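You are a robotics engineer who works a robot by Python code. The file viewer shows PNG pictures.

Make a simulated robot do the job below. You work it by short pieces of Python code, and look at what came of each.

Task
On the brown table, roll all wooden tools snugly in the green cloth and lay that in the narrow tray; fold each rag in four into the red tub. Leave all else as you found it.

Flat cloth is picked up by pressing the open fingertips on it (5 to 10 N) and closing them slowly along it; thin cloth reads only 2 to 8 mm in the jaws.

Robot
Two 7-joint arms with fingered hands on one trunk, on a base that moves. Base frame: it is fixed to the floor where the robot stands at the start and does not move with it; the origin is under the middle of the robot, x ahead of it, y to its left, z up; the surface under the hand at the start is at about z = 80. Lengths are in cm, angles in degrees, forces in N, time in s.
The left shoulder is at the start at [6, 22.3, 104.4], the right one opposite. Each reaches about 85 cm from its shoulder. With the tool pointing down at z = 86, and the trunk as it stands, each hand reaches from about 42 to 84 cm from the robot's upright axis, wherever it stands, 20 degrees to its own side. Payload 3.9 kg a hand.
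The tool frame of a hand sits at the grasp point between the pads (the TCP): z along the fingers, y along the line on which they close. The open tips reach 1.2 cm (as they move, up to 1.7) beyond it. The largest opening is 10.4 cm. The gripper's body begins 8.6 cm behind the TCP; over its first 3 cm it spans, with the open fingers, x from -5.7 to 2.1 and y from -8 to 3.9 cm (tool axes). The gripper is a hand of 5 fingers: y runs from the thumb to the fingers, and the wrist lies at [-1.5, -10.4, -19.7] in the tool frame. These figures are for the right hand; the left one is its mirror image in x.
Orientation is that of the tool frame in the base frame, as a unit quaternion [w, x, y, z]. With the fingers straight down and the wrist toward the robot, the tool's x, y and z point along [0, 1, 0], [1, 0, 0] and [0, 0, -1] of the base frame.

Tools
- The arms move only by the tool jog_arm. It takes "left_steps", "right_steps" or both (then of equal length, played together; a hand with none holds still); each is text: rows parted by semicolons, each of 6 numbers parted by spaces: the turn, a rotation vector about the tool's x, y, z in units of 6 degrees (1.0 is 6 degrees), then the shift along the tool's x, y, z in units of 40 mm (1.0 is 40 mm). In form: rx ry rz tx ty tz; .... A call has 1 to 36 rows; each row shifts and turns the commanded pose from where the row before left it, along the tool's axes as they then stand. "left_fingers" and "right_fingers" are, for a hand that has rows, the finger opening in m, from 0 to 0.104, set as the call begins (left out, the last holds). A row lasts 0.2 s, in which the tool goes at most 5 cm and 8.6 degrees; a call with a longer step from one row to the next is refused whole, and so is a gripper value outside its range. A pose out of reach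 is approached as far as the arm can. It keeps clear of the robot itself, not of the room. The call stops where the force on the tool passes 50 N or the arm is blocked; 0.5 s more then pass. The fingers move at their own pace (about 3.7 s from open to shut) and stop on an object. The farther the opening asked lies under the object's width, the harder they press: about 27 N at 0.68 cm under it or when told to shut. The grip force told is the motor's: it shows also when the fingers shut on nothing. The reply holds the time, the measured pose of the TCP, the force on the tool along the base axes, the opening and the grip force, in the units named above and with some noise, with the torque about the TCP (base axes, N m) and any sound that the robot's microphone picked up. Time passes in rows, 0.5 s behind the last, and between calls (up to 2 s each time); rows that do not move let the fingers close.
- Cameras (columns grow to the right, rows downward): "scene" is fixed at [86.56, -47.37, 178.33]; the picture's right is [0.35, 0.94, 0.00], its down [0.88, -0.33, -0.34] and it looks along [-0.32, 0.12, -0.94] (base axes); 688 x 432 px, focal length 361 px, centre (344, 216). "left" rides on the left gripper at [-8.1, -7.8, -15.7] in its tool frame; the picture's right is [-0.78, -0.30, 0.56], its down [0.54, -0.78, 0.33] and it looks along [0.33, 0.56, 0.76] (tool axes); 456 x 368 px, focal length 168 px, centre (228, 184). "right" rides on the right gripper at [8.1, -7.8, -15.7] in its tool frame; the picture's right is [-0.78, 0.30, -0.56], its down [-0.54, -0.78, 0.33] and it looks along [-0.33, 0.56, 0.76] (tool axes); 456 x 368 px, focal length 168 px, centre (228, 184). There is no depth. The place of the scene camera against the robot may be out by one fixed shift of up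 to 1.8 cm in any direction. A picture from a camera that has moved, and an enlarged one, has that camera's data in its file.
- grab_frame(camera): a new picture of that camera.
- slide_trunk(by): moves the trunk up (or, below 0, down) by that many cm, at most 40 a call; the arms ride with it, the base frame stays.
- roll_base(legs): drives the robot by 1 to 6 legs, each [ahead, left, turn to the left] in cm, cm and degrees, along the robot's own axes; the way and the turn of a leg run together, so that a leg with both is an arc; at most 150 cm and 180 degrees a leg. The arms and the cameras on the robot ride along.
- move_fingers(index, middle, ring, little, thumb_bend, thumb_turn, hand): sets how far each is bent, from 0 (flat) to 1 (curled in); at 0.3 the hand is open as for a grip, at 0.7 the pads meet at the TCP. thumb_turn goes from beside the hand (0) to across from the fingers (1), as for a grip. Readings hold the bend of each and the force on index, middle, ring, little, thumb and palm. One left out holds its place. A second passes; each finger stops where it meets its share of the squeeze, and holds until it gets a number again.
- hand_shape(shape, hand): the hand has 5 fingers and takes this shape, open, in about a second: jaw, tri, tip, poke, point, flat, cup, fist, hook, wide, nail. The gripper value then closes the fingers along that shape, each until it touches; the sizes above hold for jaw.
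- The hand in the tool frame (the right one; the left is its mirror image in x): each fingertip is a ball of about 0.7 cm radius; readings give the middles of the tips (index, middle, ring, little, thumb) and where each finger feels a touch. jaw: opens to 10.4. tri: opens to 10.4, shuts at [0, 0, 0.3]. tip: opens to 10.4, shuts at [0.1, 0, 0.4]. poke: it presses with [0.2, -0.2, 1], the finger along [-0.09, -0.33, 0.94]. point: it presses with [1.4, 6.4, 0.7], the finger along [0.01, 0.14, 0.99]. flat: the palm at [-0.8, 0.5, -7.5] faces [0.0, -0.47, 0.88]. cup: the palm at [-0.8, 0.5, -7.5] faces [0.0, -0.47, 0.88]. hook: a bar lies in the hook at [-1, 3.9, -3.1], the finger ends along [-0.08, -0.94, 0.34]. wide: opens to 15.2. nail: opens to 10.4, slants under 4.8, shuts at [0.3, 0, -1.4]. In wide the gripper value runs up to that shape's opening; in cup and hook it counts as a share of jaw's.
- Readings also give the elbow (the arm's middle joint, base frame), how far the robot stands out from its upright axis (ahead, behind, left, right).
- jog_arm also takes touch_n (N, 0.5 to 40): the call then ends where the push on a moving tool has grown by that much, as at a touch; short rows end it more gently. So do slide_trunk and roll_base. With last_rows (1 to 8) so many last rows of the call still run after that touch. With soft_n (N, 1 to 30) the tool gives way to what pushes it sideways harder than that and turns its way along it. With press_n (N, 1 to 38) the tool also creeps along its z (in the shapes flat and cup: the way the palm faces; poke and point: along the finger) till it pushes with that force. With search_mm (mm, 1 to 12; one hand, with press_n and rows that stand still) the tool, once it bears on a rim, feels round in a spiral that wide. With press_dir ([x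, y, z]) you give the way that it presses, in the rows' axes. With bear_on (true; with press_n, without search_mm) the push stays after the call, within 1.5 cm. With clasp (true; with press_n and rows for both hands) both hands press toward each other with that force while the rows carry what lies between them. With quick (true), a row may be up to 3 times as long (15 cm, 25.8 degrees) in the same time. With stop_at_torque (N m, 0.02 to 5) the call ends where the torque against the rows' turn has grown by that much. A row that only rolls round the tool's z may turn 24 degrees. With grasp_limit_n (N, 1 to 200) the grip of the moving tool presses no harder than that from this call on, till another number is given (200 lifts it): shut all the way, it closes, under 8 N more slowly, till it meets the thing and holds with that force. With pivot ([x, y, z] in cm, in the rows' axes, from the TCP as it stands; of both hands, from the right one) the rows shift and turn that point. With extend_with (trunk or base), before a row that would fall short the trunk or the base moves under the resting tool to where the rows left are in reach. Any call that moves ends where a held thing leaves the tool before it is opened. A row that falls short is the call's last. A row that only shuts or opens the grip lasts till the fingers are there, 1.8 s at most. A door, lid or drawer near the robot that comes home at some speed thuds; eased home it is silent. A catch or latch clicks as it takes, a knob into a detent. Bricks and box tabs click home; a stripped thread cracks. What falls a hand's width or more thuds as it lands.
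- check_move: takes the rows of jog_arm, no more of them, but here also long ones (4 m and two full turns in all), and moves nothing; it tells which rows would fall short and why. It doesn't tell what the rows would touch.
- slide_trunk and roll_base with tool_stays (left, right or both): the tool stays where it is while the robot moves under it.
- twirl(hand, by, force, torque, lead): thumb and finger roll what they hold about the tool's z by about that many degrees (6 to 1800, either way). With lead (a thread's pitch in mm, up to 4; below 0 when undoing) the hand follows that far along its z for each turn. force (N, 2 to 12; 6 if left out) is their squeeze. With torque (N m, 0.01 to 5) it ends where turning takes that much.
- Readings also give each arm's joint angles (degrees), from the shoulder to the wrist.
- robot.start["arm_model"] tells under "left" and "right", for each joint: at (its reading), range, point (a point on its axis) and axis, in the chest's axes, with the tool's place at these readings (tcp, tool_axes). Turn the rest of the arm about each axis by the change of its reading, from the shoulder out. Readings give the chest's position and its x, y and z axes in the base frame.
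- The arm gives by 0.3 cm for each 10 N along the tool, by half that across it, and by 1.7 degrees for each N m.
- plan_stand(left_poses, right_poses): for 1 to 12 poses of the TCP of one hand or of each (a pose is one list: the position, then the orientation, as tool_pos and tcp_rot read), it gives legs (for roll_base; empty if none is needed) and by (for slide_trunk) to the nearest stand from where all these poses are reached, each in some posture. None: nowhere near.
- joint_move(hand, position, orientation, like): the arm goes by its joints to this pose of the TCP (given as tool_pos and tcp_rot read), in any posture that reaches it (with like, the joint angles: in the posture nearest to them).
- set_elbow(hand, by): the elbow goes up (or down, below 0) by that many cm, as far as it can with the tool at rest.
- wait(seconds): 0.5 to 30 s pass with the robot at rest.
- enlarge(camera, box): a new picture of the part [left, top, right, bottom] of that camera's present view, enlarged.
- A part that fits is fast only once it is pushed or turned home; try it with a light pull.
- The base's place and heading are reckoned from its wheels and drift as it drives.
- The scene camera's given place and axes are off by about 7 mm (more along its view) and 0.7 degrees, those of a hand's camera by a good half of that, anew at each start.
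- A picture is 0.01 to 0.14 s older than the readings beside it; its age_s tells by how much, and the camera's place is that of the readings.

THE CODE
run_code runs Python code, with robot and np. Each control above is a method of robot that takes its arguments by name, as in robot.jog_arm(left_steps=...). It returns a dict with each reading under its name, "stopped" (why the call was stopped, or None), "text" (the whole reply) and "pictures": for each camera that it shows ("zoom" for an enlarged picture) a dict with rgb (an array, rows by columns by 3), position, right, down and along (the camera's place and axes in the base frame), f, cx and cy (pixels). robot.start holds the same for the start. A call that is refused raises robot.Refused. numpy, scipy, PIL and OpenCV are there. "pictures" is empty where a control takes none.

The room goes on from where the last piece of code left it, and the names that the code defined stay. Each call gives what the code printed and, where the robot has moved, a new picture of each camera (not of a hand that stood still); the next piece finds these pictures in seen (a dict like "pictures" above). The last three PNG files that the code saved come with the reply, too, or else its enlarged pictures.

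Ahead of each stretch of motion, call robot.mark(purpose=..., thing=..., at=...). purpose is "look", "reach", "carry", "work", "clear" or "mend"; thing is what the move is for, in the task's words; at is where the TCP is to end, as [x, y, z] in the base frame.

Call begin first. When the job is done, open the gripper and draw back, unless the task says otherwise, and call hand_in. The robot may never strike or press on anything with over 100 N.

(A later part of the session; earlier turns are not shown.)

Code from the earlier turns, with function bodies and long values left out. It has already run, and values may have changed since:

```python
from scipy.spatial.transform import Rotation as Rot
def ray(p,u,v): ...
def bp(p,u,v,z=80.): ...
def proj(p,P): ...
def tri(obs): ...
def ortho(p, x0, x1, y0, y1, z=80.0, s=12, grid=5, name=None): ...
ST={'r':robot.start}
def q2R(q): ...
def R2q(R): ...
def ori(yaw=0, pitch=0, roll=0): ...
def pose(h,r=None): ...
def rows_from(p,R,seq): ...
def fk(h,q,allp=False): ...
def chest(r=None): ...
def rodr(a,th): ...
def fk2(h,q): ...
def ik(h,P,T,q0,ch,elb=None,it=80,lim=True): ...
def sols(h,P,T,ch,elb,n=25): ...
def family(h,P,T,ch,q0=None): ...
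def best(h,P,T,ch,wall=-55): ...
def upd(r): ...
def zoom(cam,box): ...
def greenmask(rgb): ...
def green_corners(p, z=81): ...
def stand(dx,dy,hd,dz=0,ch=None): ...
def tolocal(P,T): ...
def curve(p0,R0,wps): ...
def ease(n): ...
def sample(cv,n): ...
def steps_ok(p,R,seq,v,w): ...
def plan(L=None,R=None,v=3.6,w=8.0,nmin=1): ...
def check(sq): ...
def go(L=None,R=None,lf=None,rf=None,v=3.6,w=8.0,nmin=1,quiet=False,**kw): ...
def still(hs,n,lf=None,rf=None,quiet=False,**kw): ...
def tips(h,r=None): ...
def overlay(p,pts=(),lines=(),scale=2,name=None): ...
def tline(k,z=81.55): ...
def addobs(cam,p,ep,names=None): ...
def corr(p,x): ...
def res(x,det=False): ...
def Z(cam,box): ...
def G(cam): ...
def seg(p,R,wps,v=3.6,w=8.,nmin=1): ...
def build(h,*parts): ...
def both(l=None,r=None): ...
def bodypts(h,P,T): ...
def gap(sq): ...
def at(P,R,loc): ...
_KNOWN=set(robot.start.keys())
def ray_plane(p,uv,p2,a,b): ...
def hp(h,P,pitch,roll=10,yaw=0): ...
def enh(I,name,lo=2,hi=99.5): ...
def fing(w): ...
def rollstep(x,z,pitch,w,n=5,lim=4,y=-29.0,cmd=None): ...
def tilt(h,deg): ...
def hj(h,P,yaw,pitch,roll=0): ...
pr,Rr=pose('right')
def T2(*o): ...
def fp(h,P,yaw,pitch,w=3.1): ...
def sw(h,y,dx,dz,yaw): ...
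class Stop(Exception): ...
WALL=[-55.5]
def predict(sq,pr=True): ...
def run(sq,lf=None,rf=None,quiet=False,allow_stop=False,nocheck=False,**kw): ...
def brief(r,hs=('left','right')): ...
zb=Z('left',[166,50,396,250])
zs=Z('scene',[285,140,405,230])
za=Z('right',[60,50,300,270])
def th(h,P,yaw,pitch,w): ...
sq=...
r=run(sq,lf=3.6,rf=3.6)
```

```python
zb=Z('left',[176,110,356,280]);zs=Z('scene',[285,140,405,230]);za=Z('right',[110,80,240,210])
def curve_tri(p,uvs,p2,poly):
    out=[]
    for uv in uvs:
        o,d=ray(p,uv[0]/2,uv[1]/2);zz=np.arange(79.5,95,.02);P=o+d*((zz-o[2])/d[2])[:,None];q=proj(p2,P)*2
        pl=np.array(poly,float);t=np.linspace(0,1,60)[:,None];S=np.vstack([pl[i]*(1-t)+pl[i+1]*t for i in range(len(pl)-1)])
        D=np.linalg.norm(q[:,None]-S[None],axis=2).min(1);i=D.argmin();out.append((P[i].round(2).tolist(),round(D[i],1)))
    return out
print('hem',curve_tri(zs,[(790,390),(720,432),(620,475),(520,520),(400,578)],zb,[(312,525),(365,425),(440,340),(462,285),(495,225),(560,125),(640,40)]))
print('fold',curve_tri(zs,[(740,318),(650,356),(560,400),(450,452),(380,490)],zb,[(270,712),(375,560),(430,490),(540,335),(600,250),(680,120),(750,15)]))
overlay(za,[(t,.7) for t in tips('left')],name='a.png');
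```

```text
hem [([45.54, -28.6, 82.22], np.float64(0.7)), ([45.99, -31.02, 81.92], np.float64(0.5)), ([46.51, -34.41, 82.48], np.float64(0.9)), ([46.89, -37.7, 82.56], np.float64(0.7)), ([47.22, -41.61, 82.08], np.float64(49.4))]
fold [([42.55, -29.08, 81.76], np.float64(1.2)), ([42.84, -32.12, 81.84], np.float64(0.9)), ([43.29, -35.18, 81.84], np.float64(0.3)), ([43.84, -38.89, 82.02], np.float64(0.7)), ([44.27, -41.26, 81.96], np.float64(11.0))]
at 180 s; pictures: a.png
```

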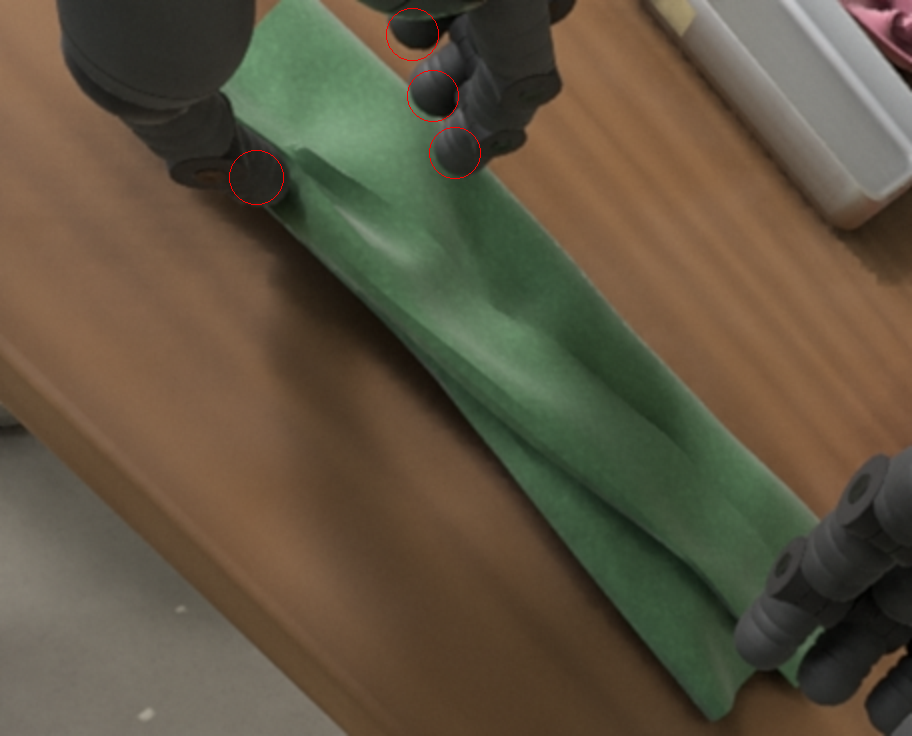

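```python
r=go(L=[th('left',[42.7,-25.3,82.1],-20,6,3.5)],v=1);print(tips('left').round(2).tolist())
pl,Rl=pose('left')
sq={'left':[(pl+Rl@np.array([0,-1.6*min(1,(i+1)/7),0]),Rl) for i in range(10)]}
r=run(sq,lf=0,grasp_limit_n=12);print(tips('left').round(2).tolist())
r=go(L=[(pose('left')[0]+[.6,0,2.5],None)],v=.8)
overlay(Z('right',[90,50,260,210]),name='a.png');overlay(Z('left',[176,110,356,280]),name='b.png');overlay(Z('scene',[285,140,405,230]),name='c.png');
```

```text
t 181.6 stopped: None 
  left pos [44.9, -26.15, 82.7] F [0.3, -0.3, 1.3] w 3.51 gf 0.1 ff [0.0, 0.0, 0.0, 0.0, 0.0, 0.0] elb [34.2, 9.3, 100.3] q [50, 9, -83, 97, 9, -84, 73]
[[47.0, -27.53, 82.54], [47.64, -26.0, 82.6], [48.19, -24.61, 83.03], [48.88, -22.95, 84.31], [42.51, -25.23, 82.18]]
t 184.0 stopped: None 
  left pos [43.5, -25.58, 82.52] F [0.3, 0.3, 0.2] w 0.0 gf 11.7 ff [0.0, 0.1, 0.0, 0.0, 0.1, 0.0] elb [33.8, 9.8, 99.8] q [49, 10, -83, 100, 8, -86, 74]
[[43.64, -26.17, 82.18], [43.86, -24.56, 82.17], [44.51, -22.96, 82.63], [45.04, -21.54, 83.88], [42.94, -25.1, 82.22]]
t 185.4 stopped: None 
  left pos [44.08, -25.57, 85.02] F [0.4, 0.4, 0.0] w 0.0 gf 12.3 ff [0.0, 0.0, 0.1, 0.1, 0.1, 0.1] elb [34.5, 9.6, 100.6] q [51, 10, -81, 102, 10, -88, 73]
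at 185 s; pictures: scene, left, a.png, b.png, c.png
```

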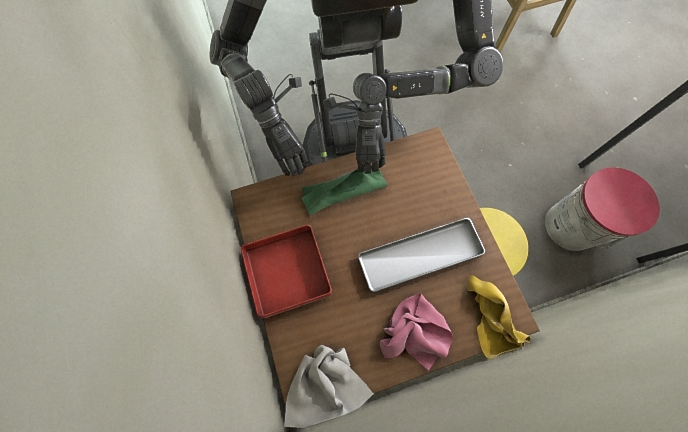

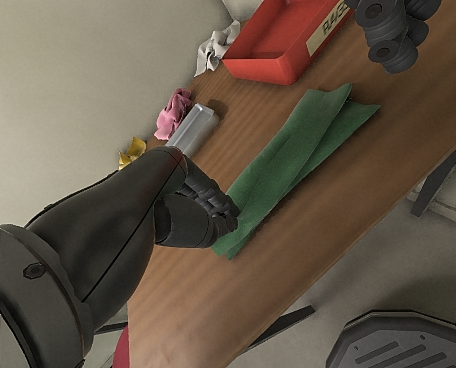

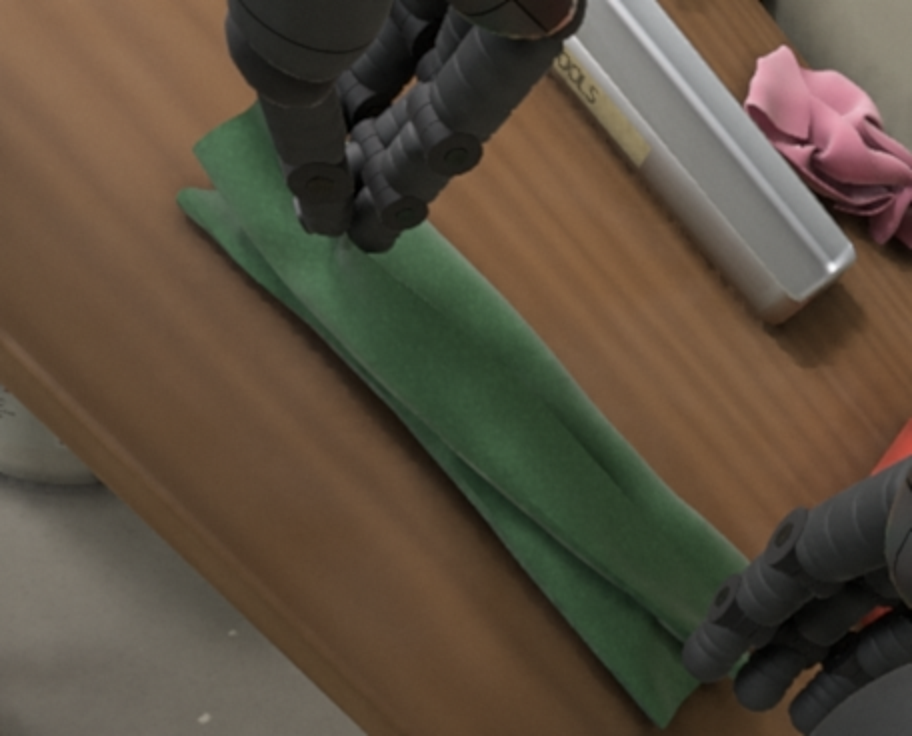

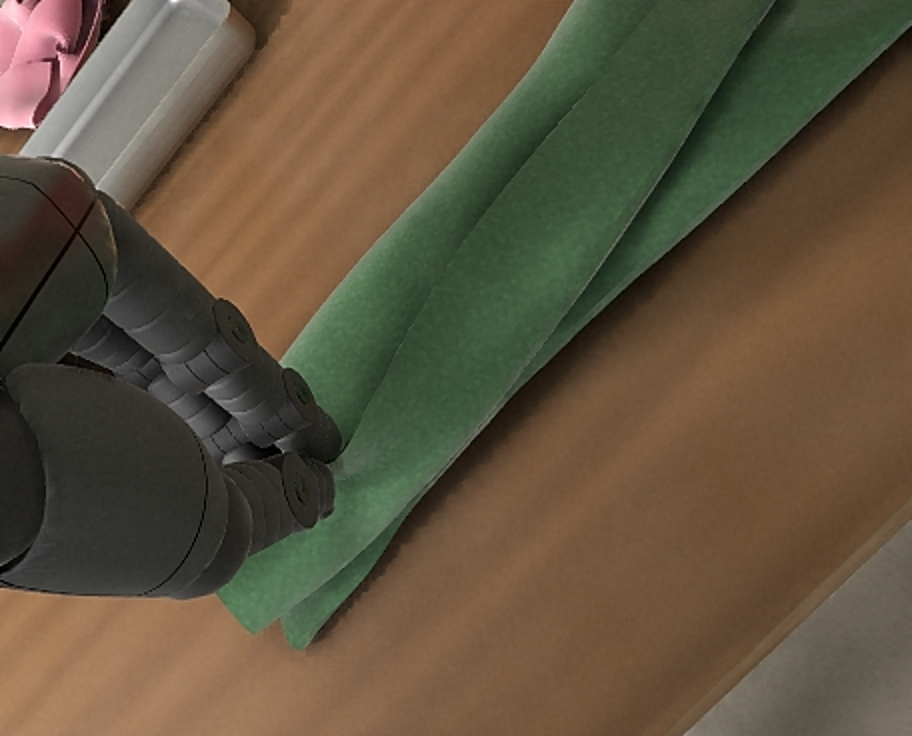

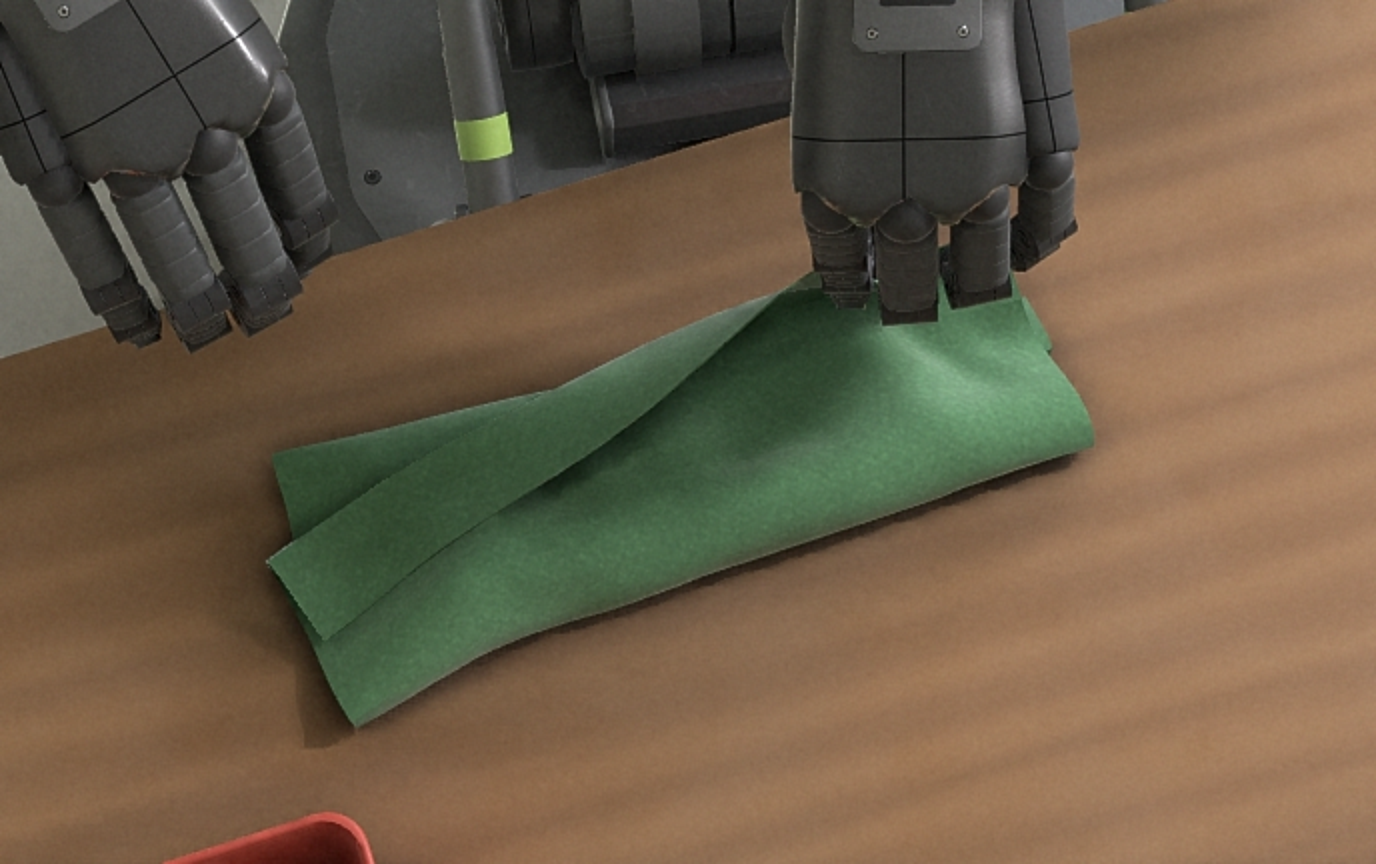

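```python
sq=both(build('left',([hj('left',[43.3,-25.4,87.6],-20,6),hj('left',[43.6,-25.2,89.3],-20,6)],dict(v=1.0))),None)
r=run(sq)
overlay(Z('right',[90,30,280,230]),name='a.png');overlay(Z('left',[196,70,396,270]),name='b.png');overlay(Z('scene',[285,140,405,230]),name='c.png');
```

```text
t 187.2 stopped: None 
  left pos [43.9, -25.34, 89.93] F [0.4, 0.0, 0.1] w 0.0 gf 11.9 ff [0.1, 0.1, 0.1, 0.1, 0.0, 0.1] elb [35.7, 9.3, 102.3] q [54, 9, -78, 107, 14, -95, 72]
at 188 s; pictures: scene, left, a.png, b.png, c.png
```

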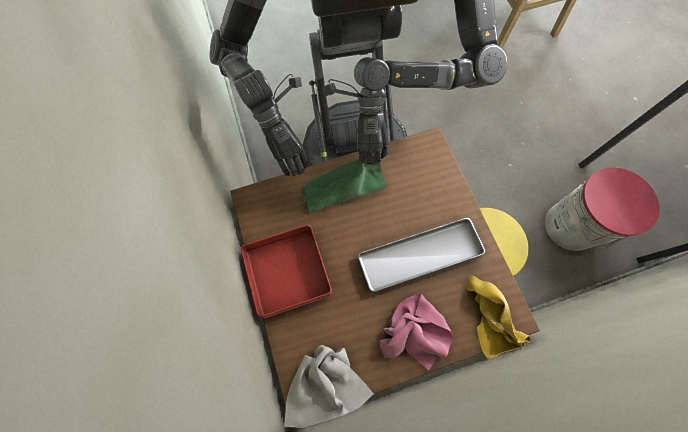

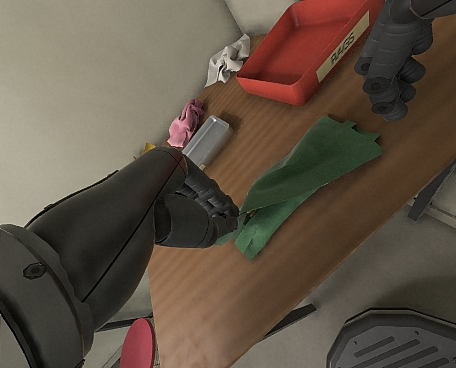

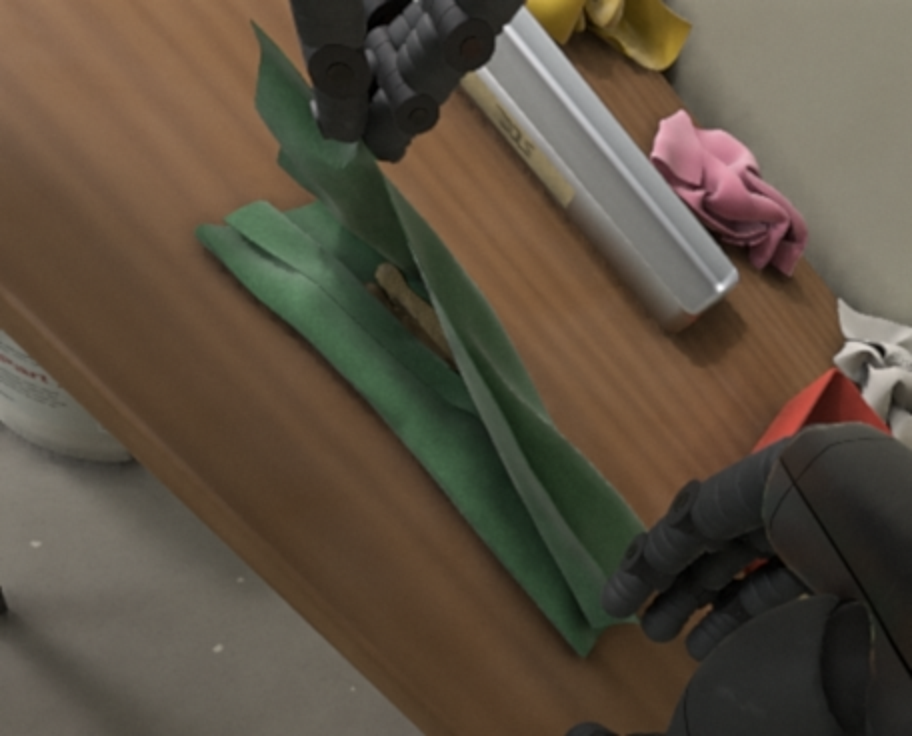

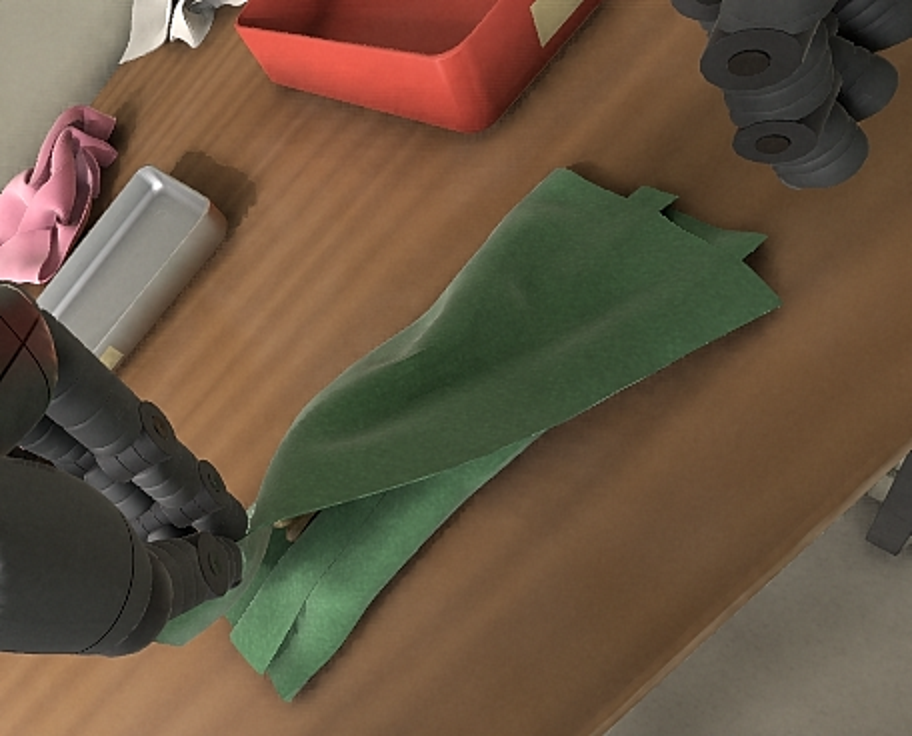

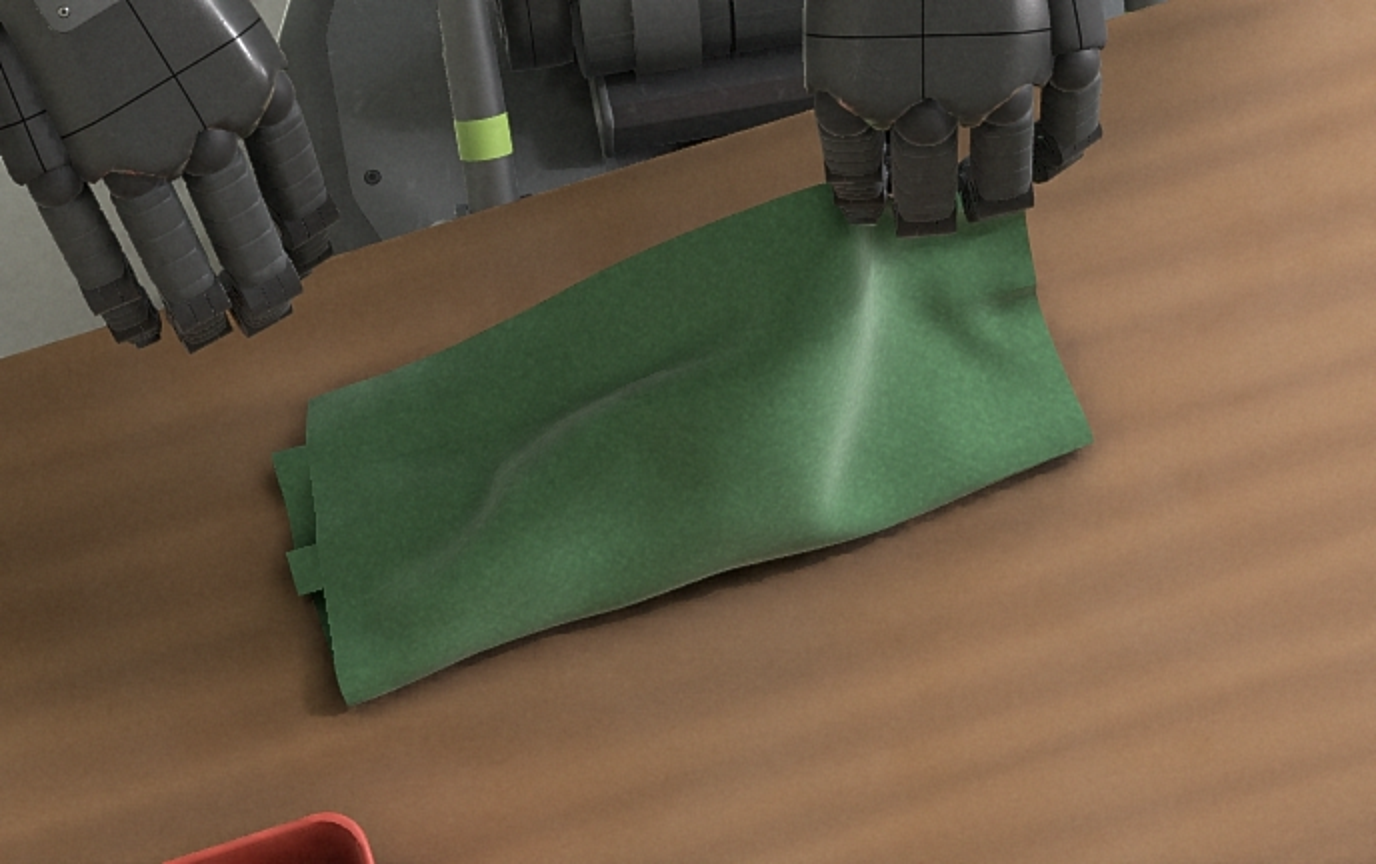

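```python
zb=Z('left',[196,70,396,270]);zs=Z('scene',[285,140,405,230]);za=Z('right',[90,30,280,230])
print('corner',T2((zs,309,401),(zb,779,306)))
print('edge',curve_tri(zs,[(400,369),(480,332),(560,292),(650,250),(750,210)],zb,[(272,522),(400,485),(545,432),(660,370),(779,306)]))
print('lip R',T2((zs,287,552),(zb,678,197)),T2((zs,299,595),(zb,642,186)))
print('lip L',T2((za,224,220),(zb,265,675)),T2((za,262,201),(zb,231,637)),'inner fold L',T2((za,196,232),(zb,289,701)),'R',T2((zs,274,453),(zb,767,235),(za,585,657)))
```

```text
corner ([40.01, -42.23, 80.34], [0.05, 0.05])
edge [([40.5, -39.38, 81.56], np.float64(0.2)), ([40.79, -36.83, 82.88], np.float64(0.8)), ([41.05, -34.31, 84.3], np.float64(0.1)), ([41.59, -31.63, 86.18], np.float64(0.8)), ([42.33, -28.8, 88.12], np.float64(0.6))]
lip R ([44.81, -44.48, 81.03], [0.01, 0.01]) ([46.24, -44.58, 80.99], [0.02, 0.02])
lip L ([44.28, -20.56, 80.97], [0.06, 0.06]) ([46.48, -20.28, 81.14], [0.0, 0.0]) inner fold L ([42.83, -20.78, 80.96], [0.05, 0.05]) R ([41.56, -43.94, 81.05], [0.11, 0.01, 0.11])
at 188 s; pictures: 287_zoom.png, 288_zoom.png, 289_zoom.png
```

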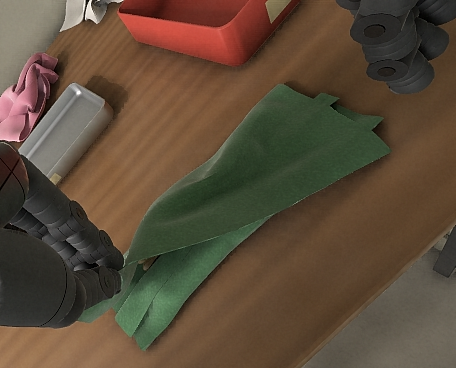

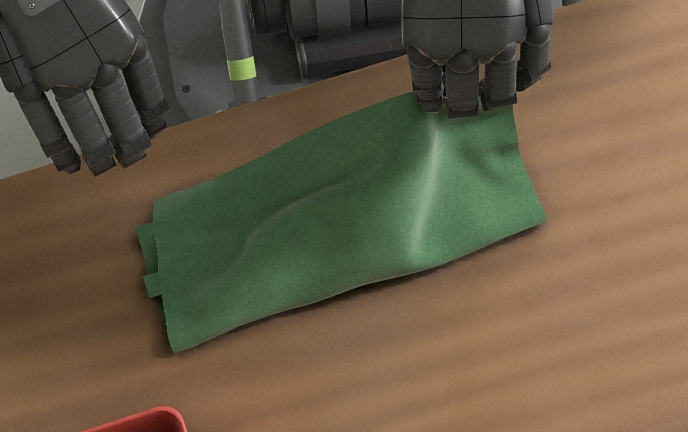

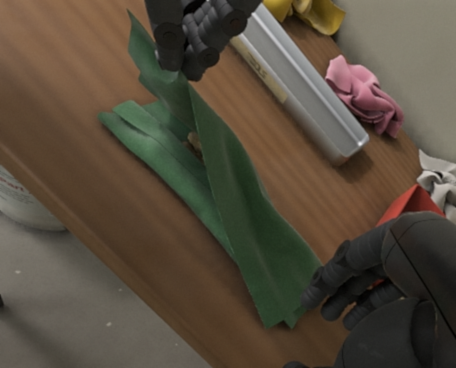

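```python
robot.mark(purpose='mend',thing='green cloth',at=[42.3,-36.6,83.8])
sq=both(None,build('right',([th('right',[37.5,-37,83.5],15,22,3.4),th('right',[39,-36.2,81.3],15,32,3.4)],dict(v=1.6)),
   ([th('right',[41.2,-36.0,81.3],15,32,3.4),th('right',[41.6,-36.2,82.3],15,32,3.4),th('right',[42.0,-36.6,83.2],15,32,3.4)],dict(v=.8))))
print(gap(sq));predict(sq)
r=run(sq);print(tips('right').round(2).tolist())
overlay(Z('right',[90,70,280,270]),name='a.png');overlay(Z('left',[216,70,416,270]),name='b.png');
```

```text
(np.float64(4.4), 2)
right n 19 err 0.0 margin 15.0 elb ymin -50.3 end [-10.  19.  -8. 119.  23. -37. -14.] [ -4. -43.  90.]
t 191.8 stopped: None 
  right pos [43.84, -35.99, 84.74] F [-0.7, 0.0, -0.7] w 3.32 gf 0.1 ff [0.1, 0.0, 0.0, 0.0, 0.0, 0.0] elb [-4.4, -42.7, 90.4] q [-10, 18, -8, 120, 22, -37, -14]
[[45.93, -34.77, 85.48], [46.37, -36.42, 85.84], [46.47, -38.03, 86.38], [46.4, -39.47, 87.87], [41.84, -36.62, 83.2]]
at 192 s; pictures: scene, right, a.png, b.png
```

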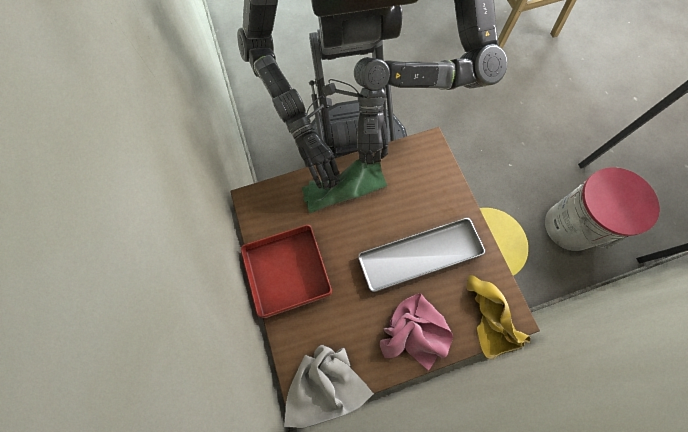

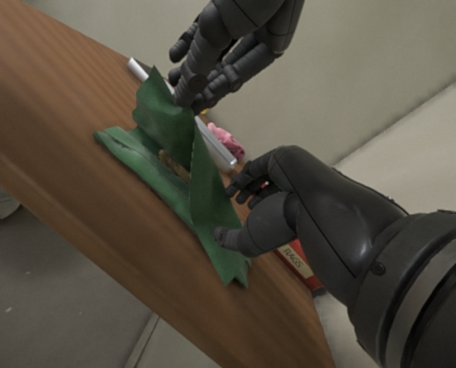

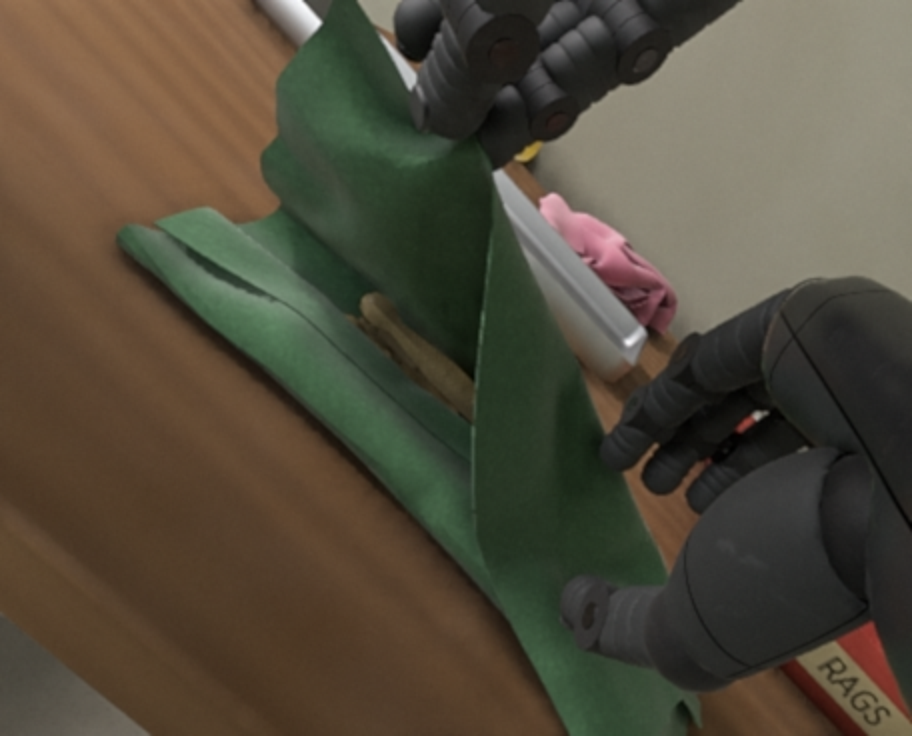

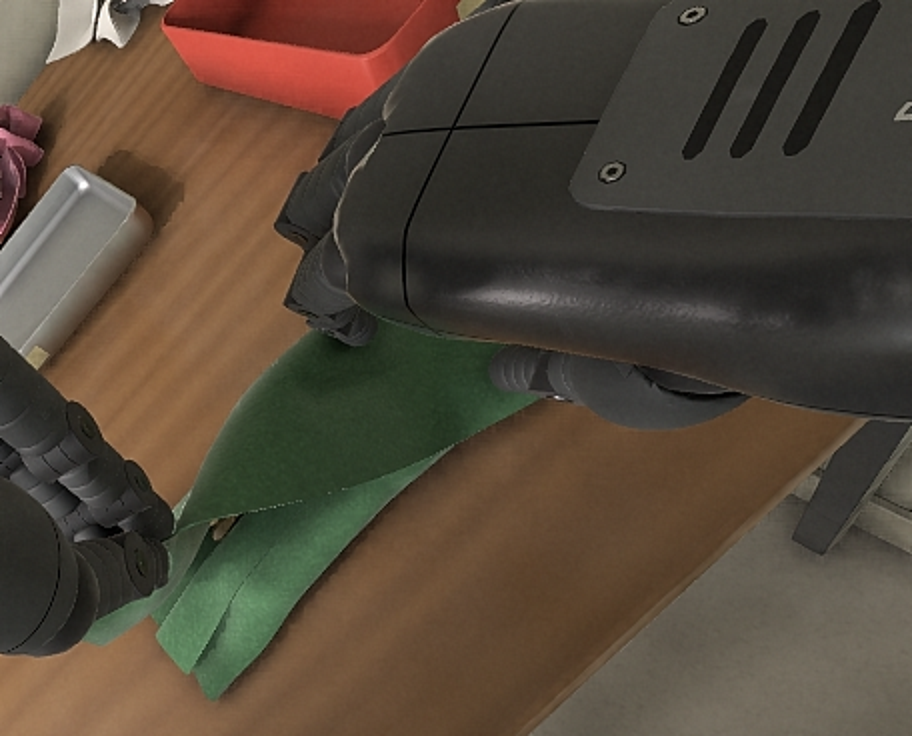

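```python
sq=both(None,build('right',([th('right',[39,-36,83.3],8,36,5),th('right',[37.6,-35,82.2],5,38,6.5)],dict(v=1.0,nmin=7))))
print(gap(sq));predict(sq)
r=run(sq,rf=6.5);print(tips('right').round(2).tolist())
za=Z('right',[90,70,280,270]);zb=Z('left',[216,70,416,270]);zs=Z('scene',[285,140,405,230])
overlay(za,name='a.png');overlay(zb,name='b.png');overlay(zs,name='c.png');
```

```text
(np.float64(7.2), 6)
right n 7 err 0.0 margin 20.0 elb ymin -42.4 end [-21.   9.  -5. 123.  16. -26. -13.] [-10. -36.  91.]
t 193.5 stopped: None 
  right pos [40.53, -34.64, 84.9] F [-0.4, 0.1, -0.5] w 6.7 gf 0.1 ff [0.0, 0.1, 0.0, 0.0, 0.0, 0.0] elb [-9.9, -37.0, 90.8] q [-21, 10, -6, 123, 13, -25, -9]
[[43.89, -33.73, 87.07], [43.95, -35.43, 87.09], [43.82, -37.19, 87.54], [43.29, -38.41, 88.72], [37.52, -34.95, 82.12]]
at 194 s; pictures: scene, right, a.png, b.png, c.png
```

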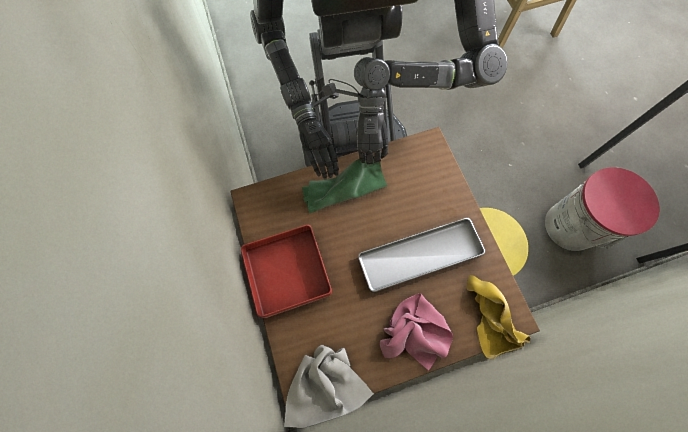

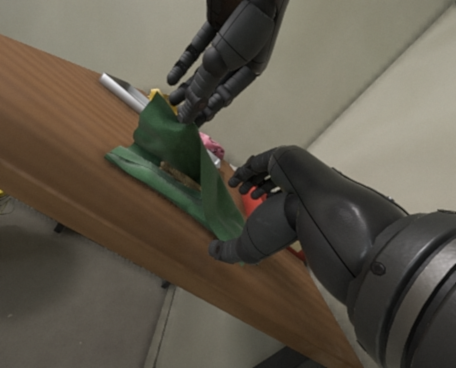

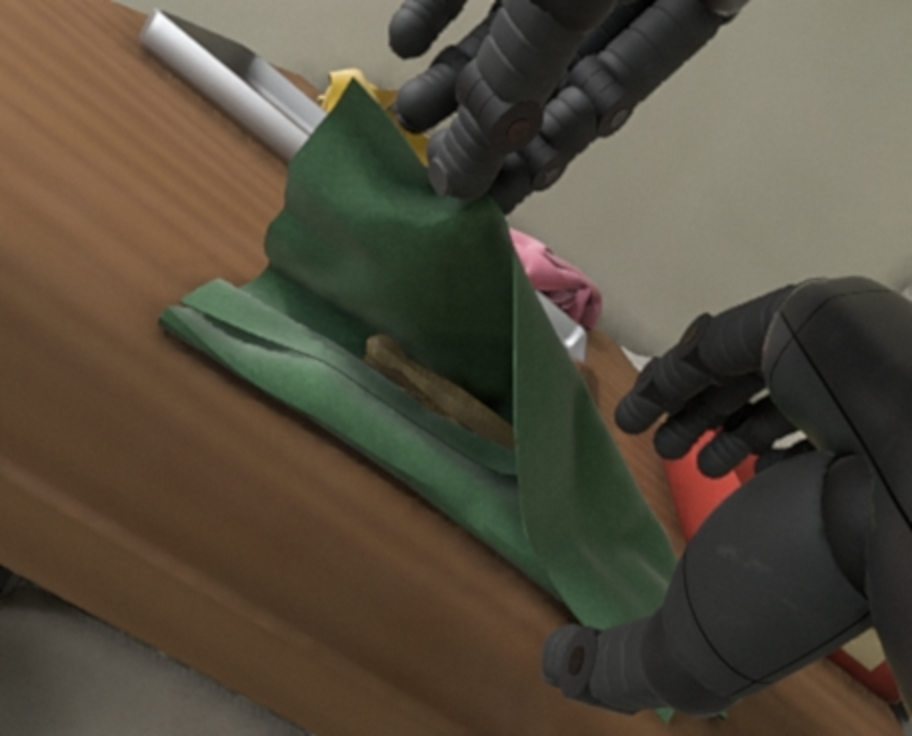

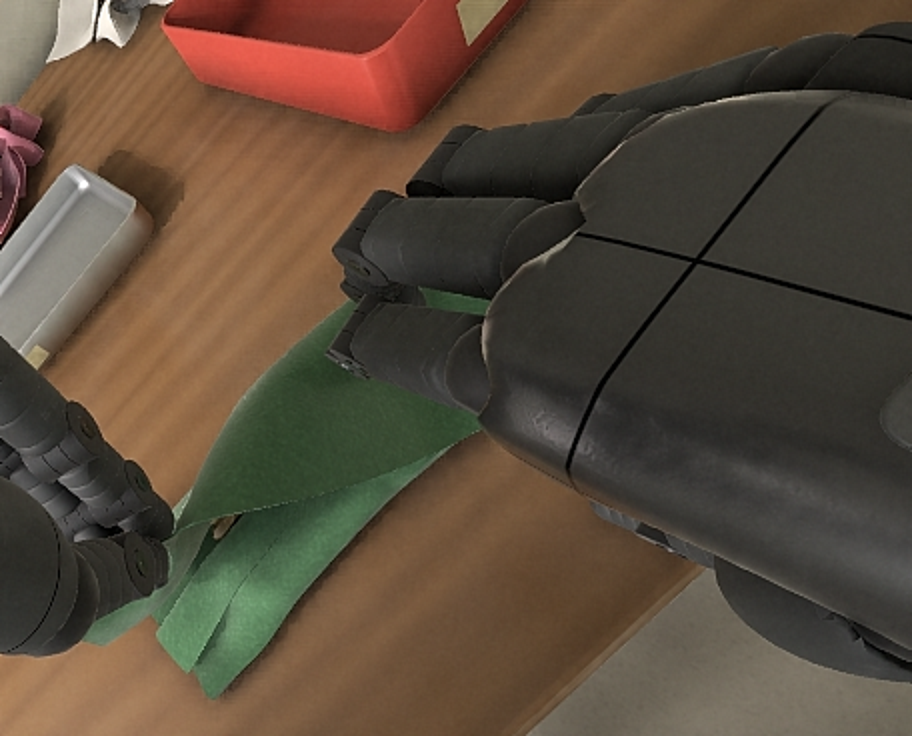

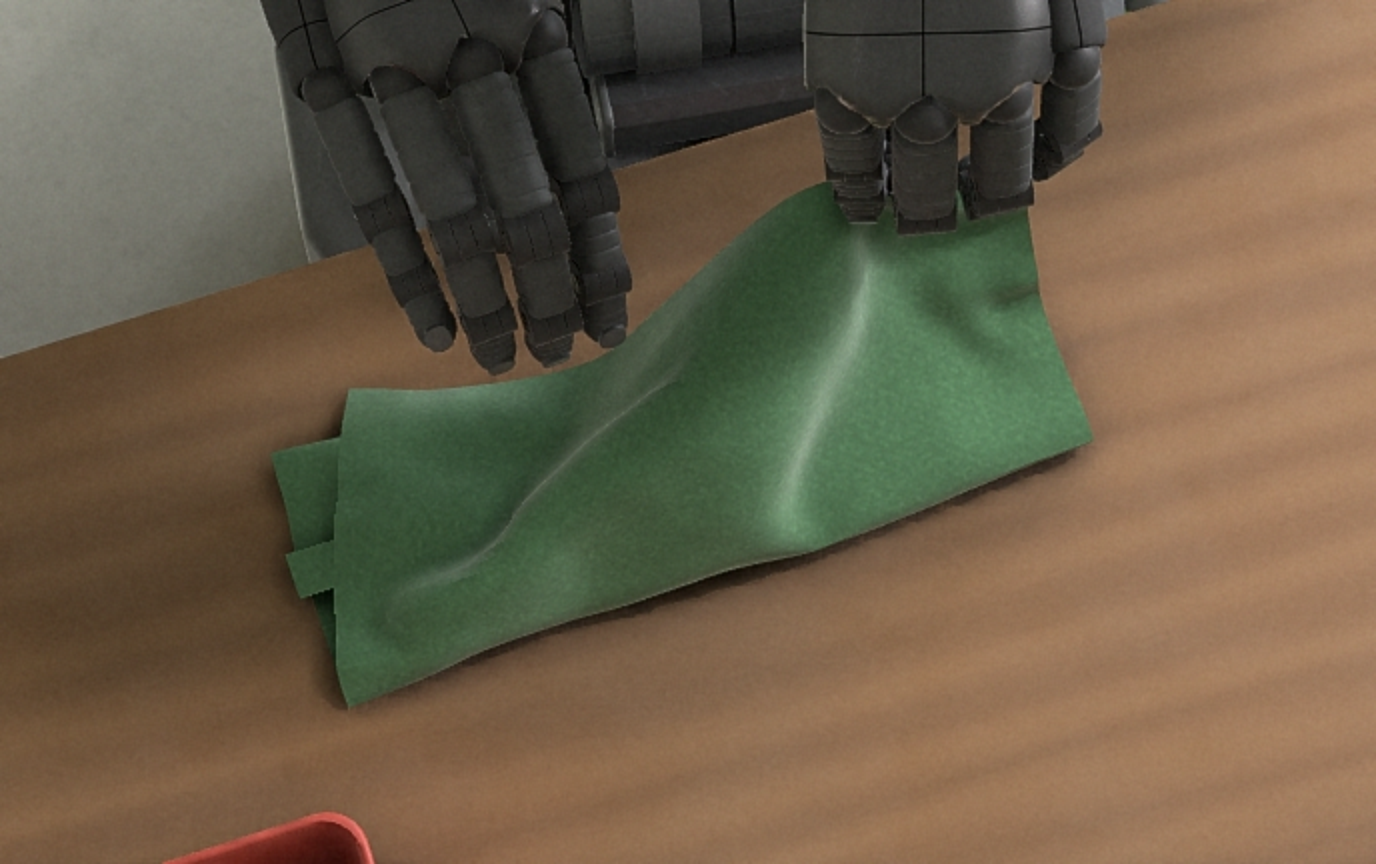

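```python
print('edge',curve_tri(zs,[(500,381),(580,362),(640,325),(700,268),(770,208)],za,[(510,230),(515,350),(518,480),(530,550),(570,610),(600,630)]))
W=6.6
sq=both(None,build('right',([th('right',[40,-31,83.6],-15,44,W),th('right',[43.6,-30.3,83.2],-15,44,W)],dict(v=1.0)),([th('right',[44,-33,83.2],-10,42,W),th('right',[43.6,-36,83.6],0,40,W)],dict(v=.8))))
print(gap(sq));predict(sq)
r=run(sq);print(tips('right').round(2).tolist())
za=Z('right',[90,70,280,270]);zb=Z('left',[216,70,416,270]);zs=Z('scene',[285,140,405,230])
overlay(za,name='a.png');overlay(zb,name='b.png');overlay(zs,name='c.png');
```

```text
edge [([41.59, -36.57, 80.82], np.float64(0.2)), ([42.12, -34.14, 81.46], np.float64(0.3)), ([42.33, -32.24, 83.06], np.float64(0.1)), ([42.25, -30.3, 85.34], np.float64(0.8)), ([42.35, -28.19, 87.88], np.float64(0.7))]
(np.float64(3.1), 17)
right n 29 err 0.0 margin 7.0 elb ymin -36.6 end [-11.   5.  -4. 117.  13. -28.  -8.] [ -4. -35.  89.]
t 200.7 stopped: None 
  right pos [46.6, -36.08, 86.36] F [-0.1, 0.1, -0.3] w 6.7 gf 0.0 ff [0.1, 0.0, 0.0, 0.0, 0.1, 0.0] elb [-1.8, -49.6, 93.0] q [-3, 32, -26, 117, -25, -32, 52]
[[49.95, -35.49, 88.65], [49.9, -37.19, 88.59], [49.66, -38.95, 88.95], [49.02, -40.2, 90.06], [43.66, -36.07, 83.49]]
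at 201 s; pictures: scene, right, a.png, b.png, c.png
```

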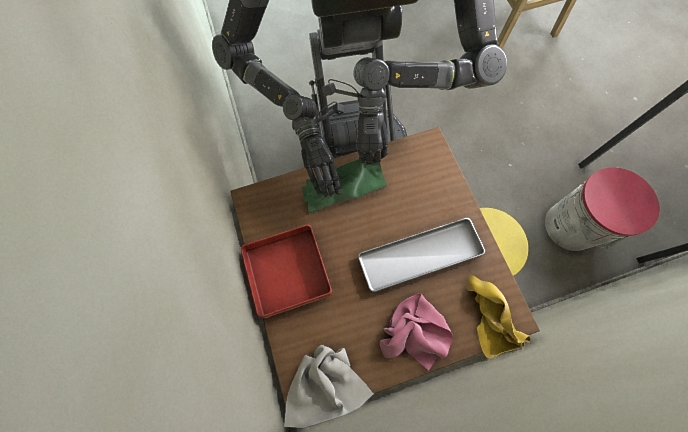

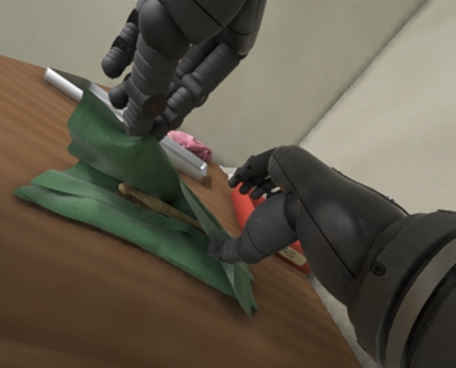

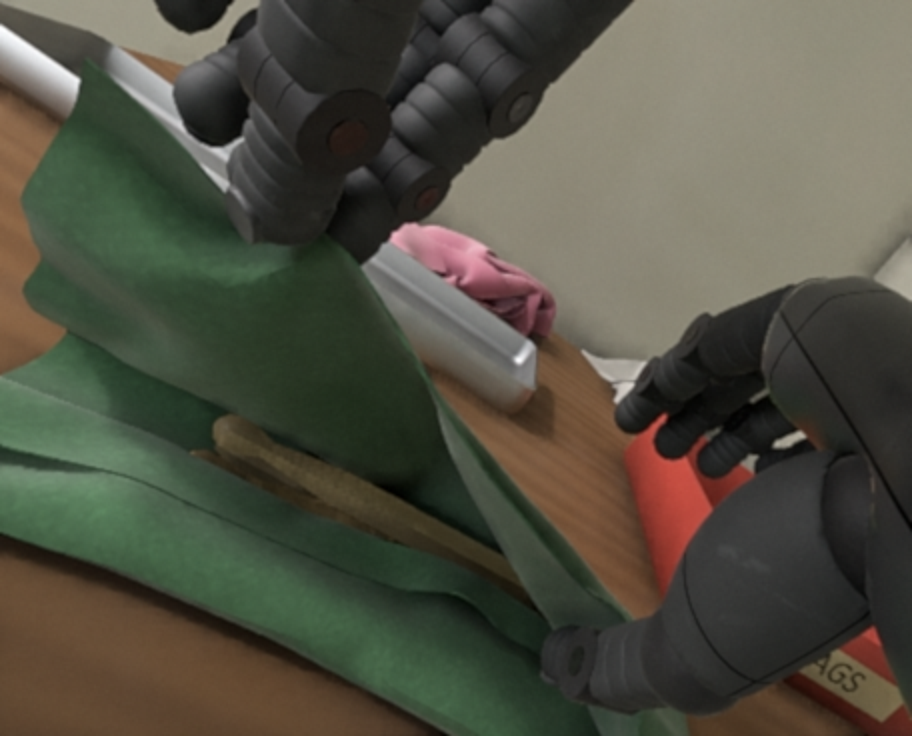

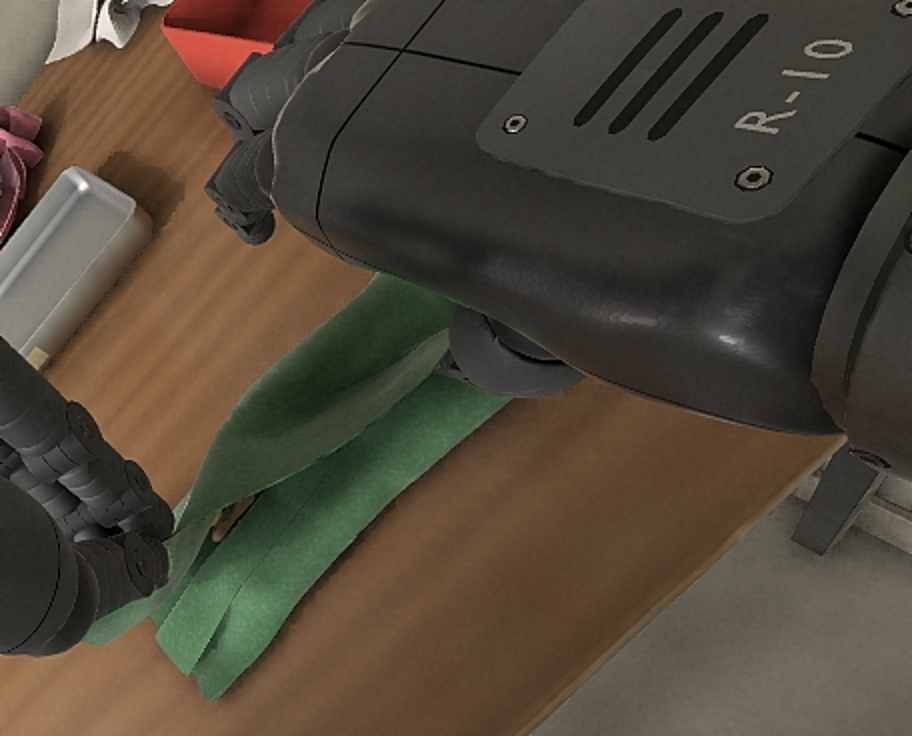

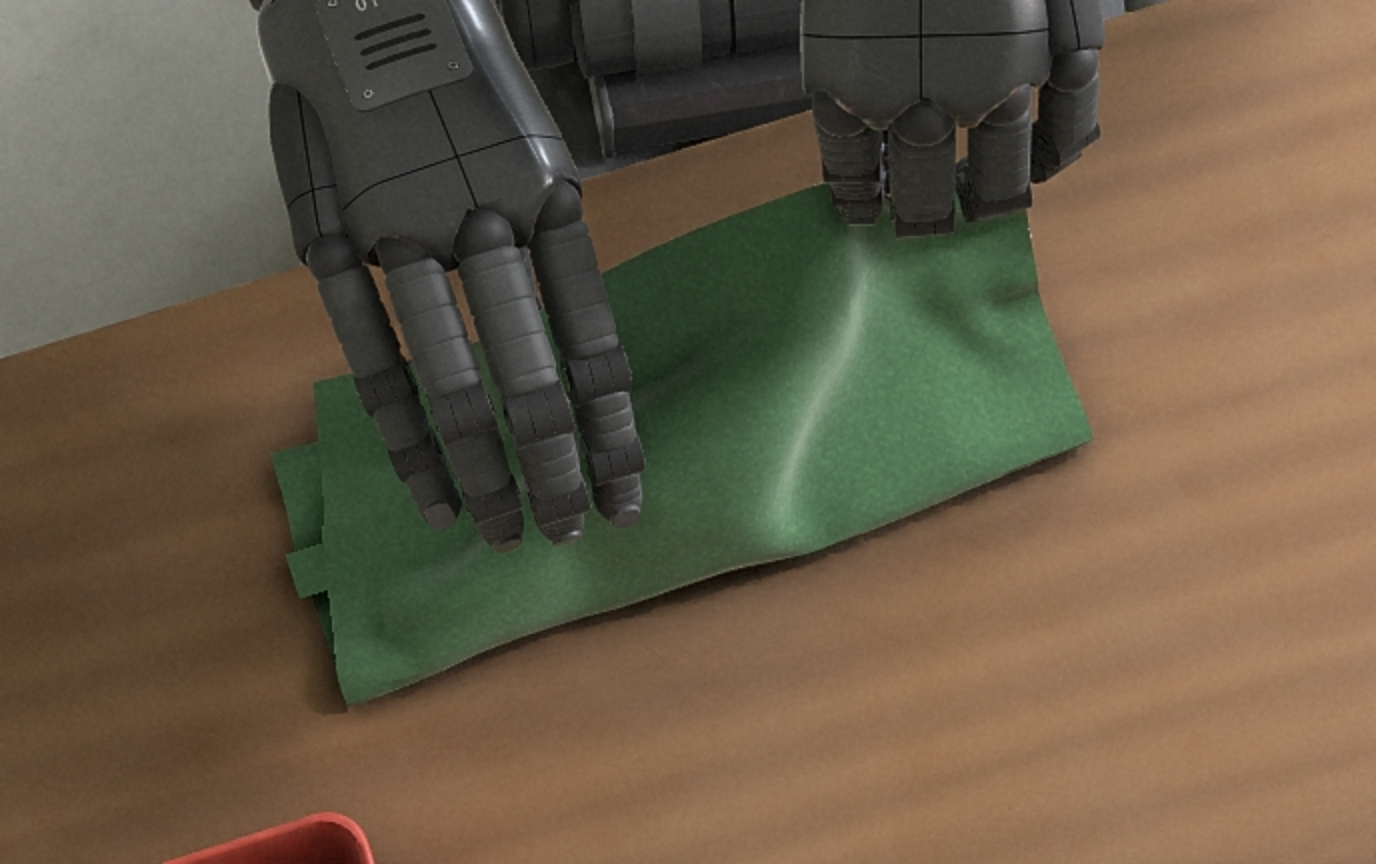

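```python
sq=both(None,build('right',([th('right',[43.2,-36.6,83.2],18,6,3.8)],dict(v=1.0,w=6))))
print(gap(sq));predict(sq)
r=run(sq,rf=3.8);print(tips('right').round(2).tolist())
pr,Rr=pose('right')
sq={'right':[(pr+Rr@np.array([0,-1.5*min(1,(i+1)/7),0])+[0,0,-.1],Rr) for i in range(10)]}
r=run(sq,rf=0,grasp_limit_n=12);print(tips('right').round(2).tolist())
r=go(R=[(pose('right')[0]+[.6,-.3,2.5],None)],v=.8)
za=Z('right',[90,70,280,270]);zb=Z('left',[216,70,416,270]);zs=Z('scene',[285,140,405,230])
overlay(za,name='a.png');overlay(zb,name='b.png');overlay(zs,name='c.png');
```

```text
(np.float64(2.1), 7)
right n 8 err 0.0 margin 26.0 elb ymin -58.4 end [ 31.  48. -51. 112.  33. -54.  27.] [ 10. -58. 102.]
Traceback (most recent call last):
  File "code70", line 4, in <module>
    r=run(sq,rf=3.8);print(tips('right').round(2).tolist())
  File "code60", line 18, in run
    if w<WALL[0] and w<ST['r']['right_elbow'][1]-.3: raise Stop('elbow would reach %.1f'%w)
                                                     ^^^^^^^^^^^^^^^^^^^^^^^^^^^^^^^^^^^^^^
Stop: elbow would reach -58.4
at 201 s; pictures: none, as the robot has not moved
```

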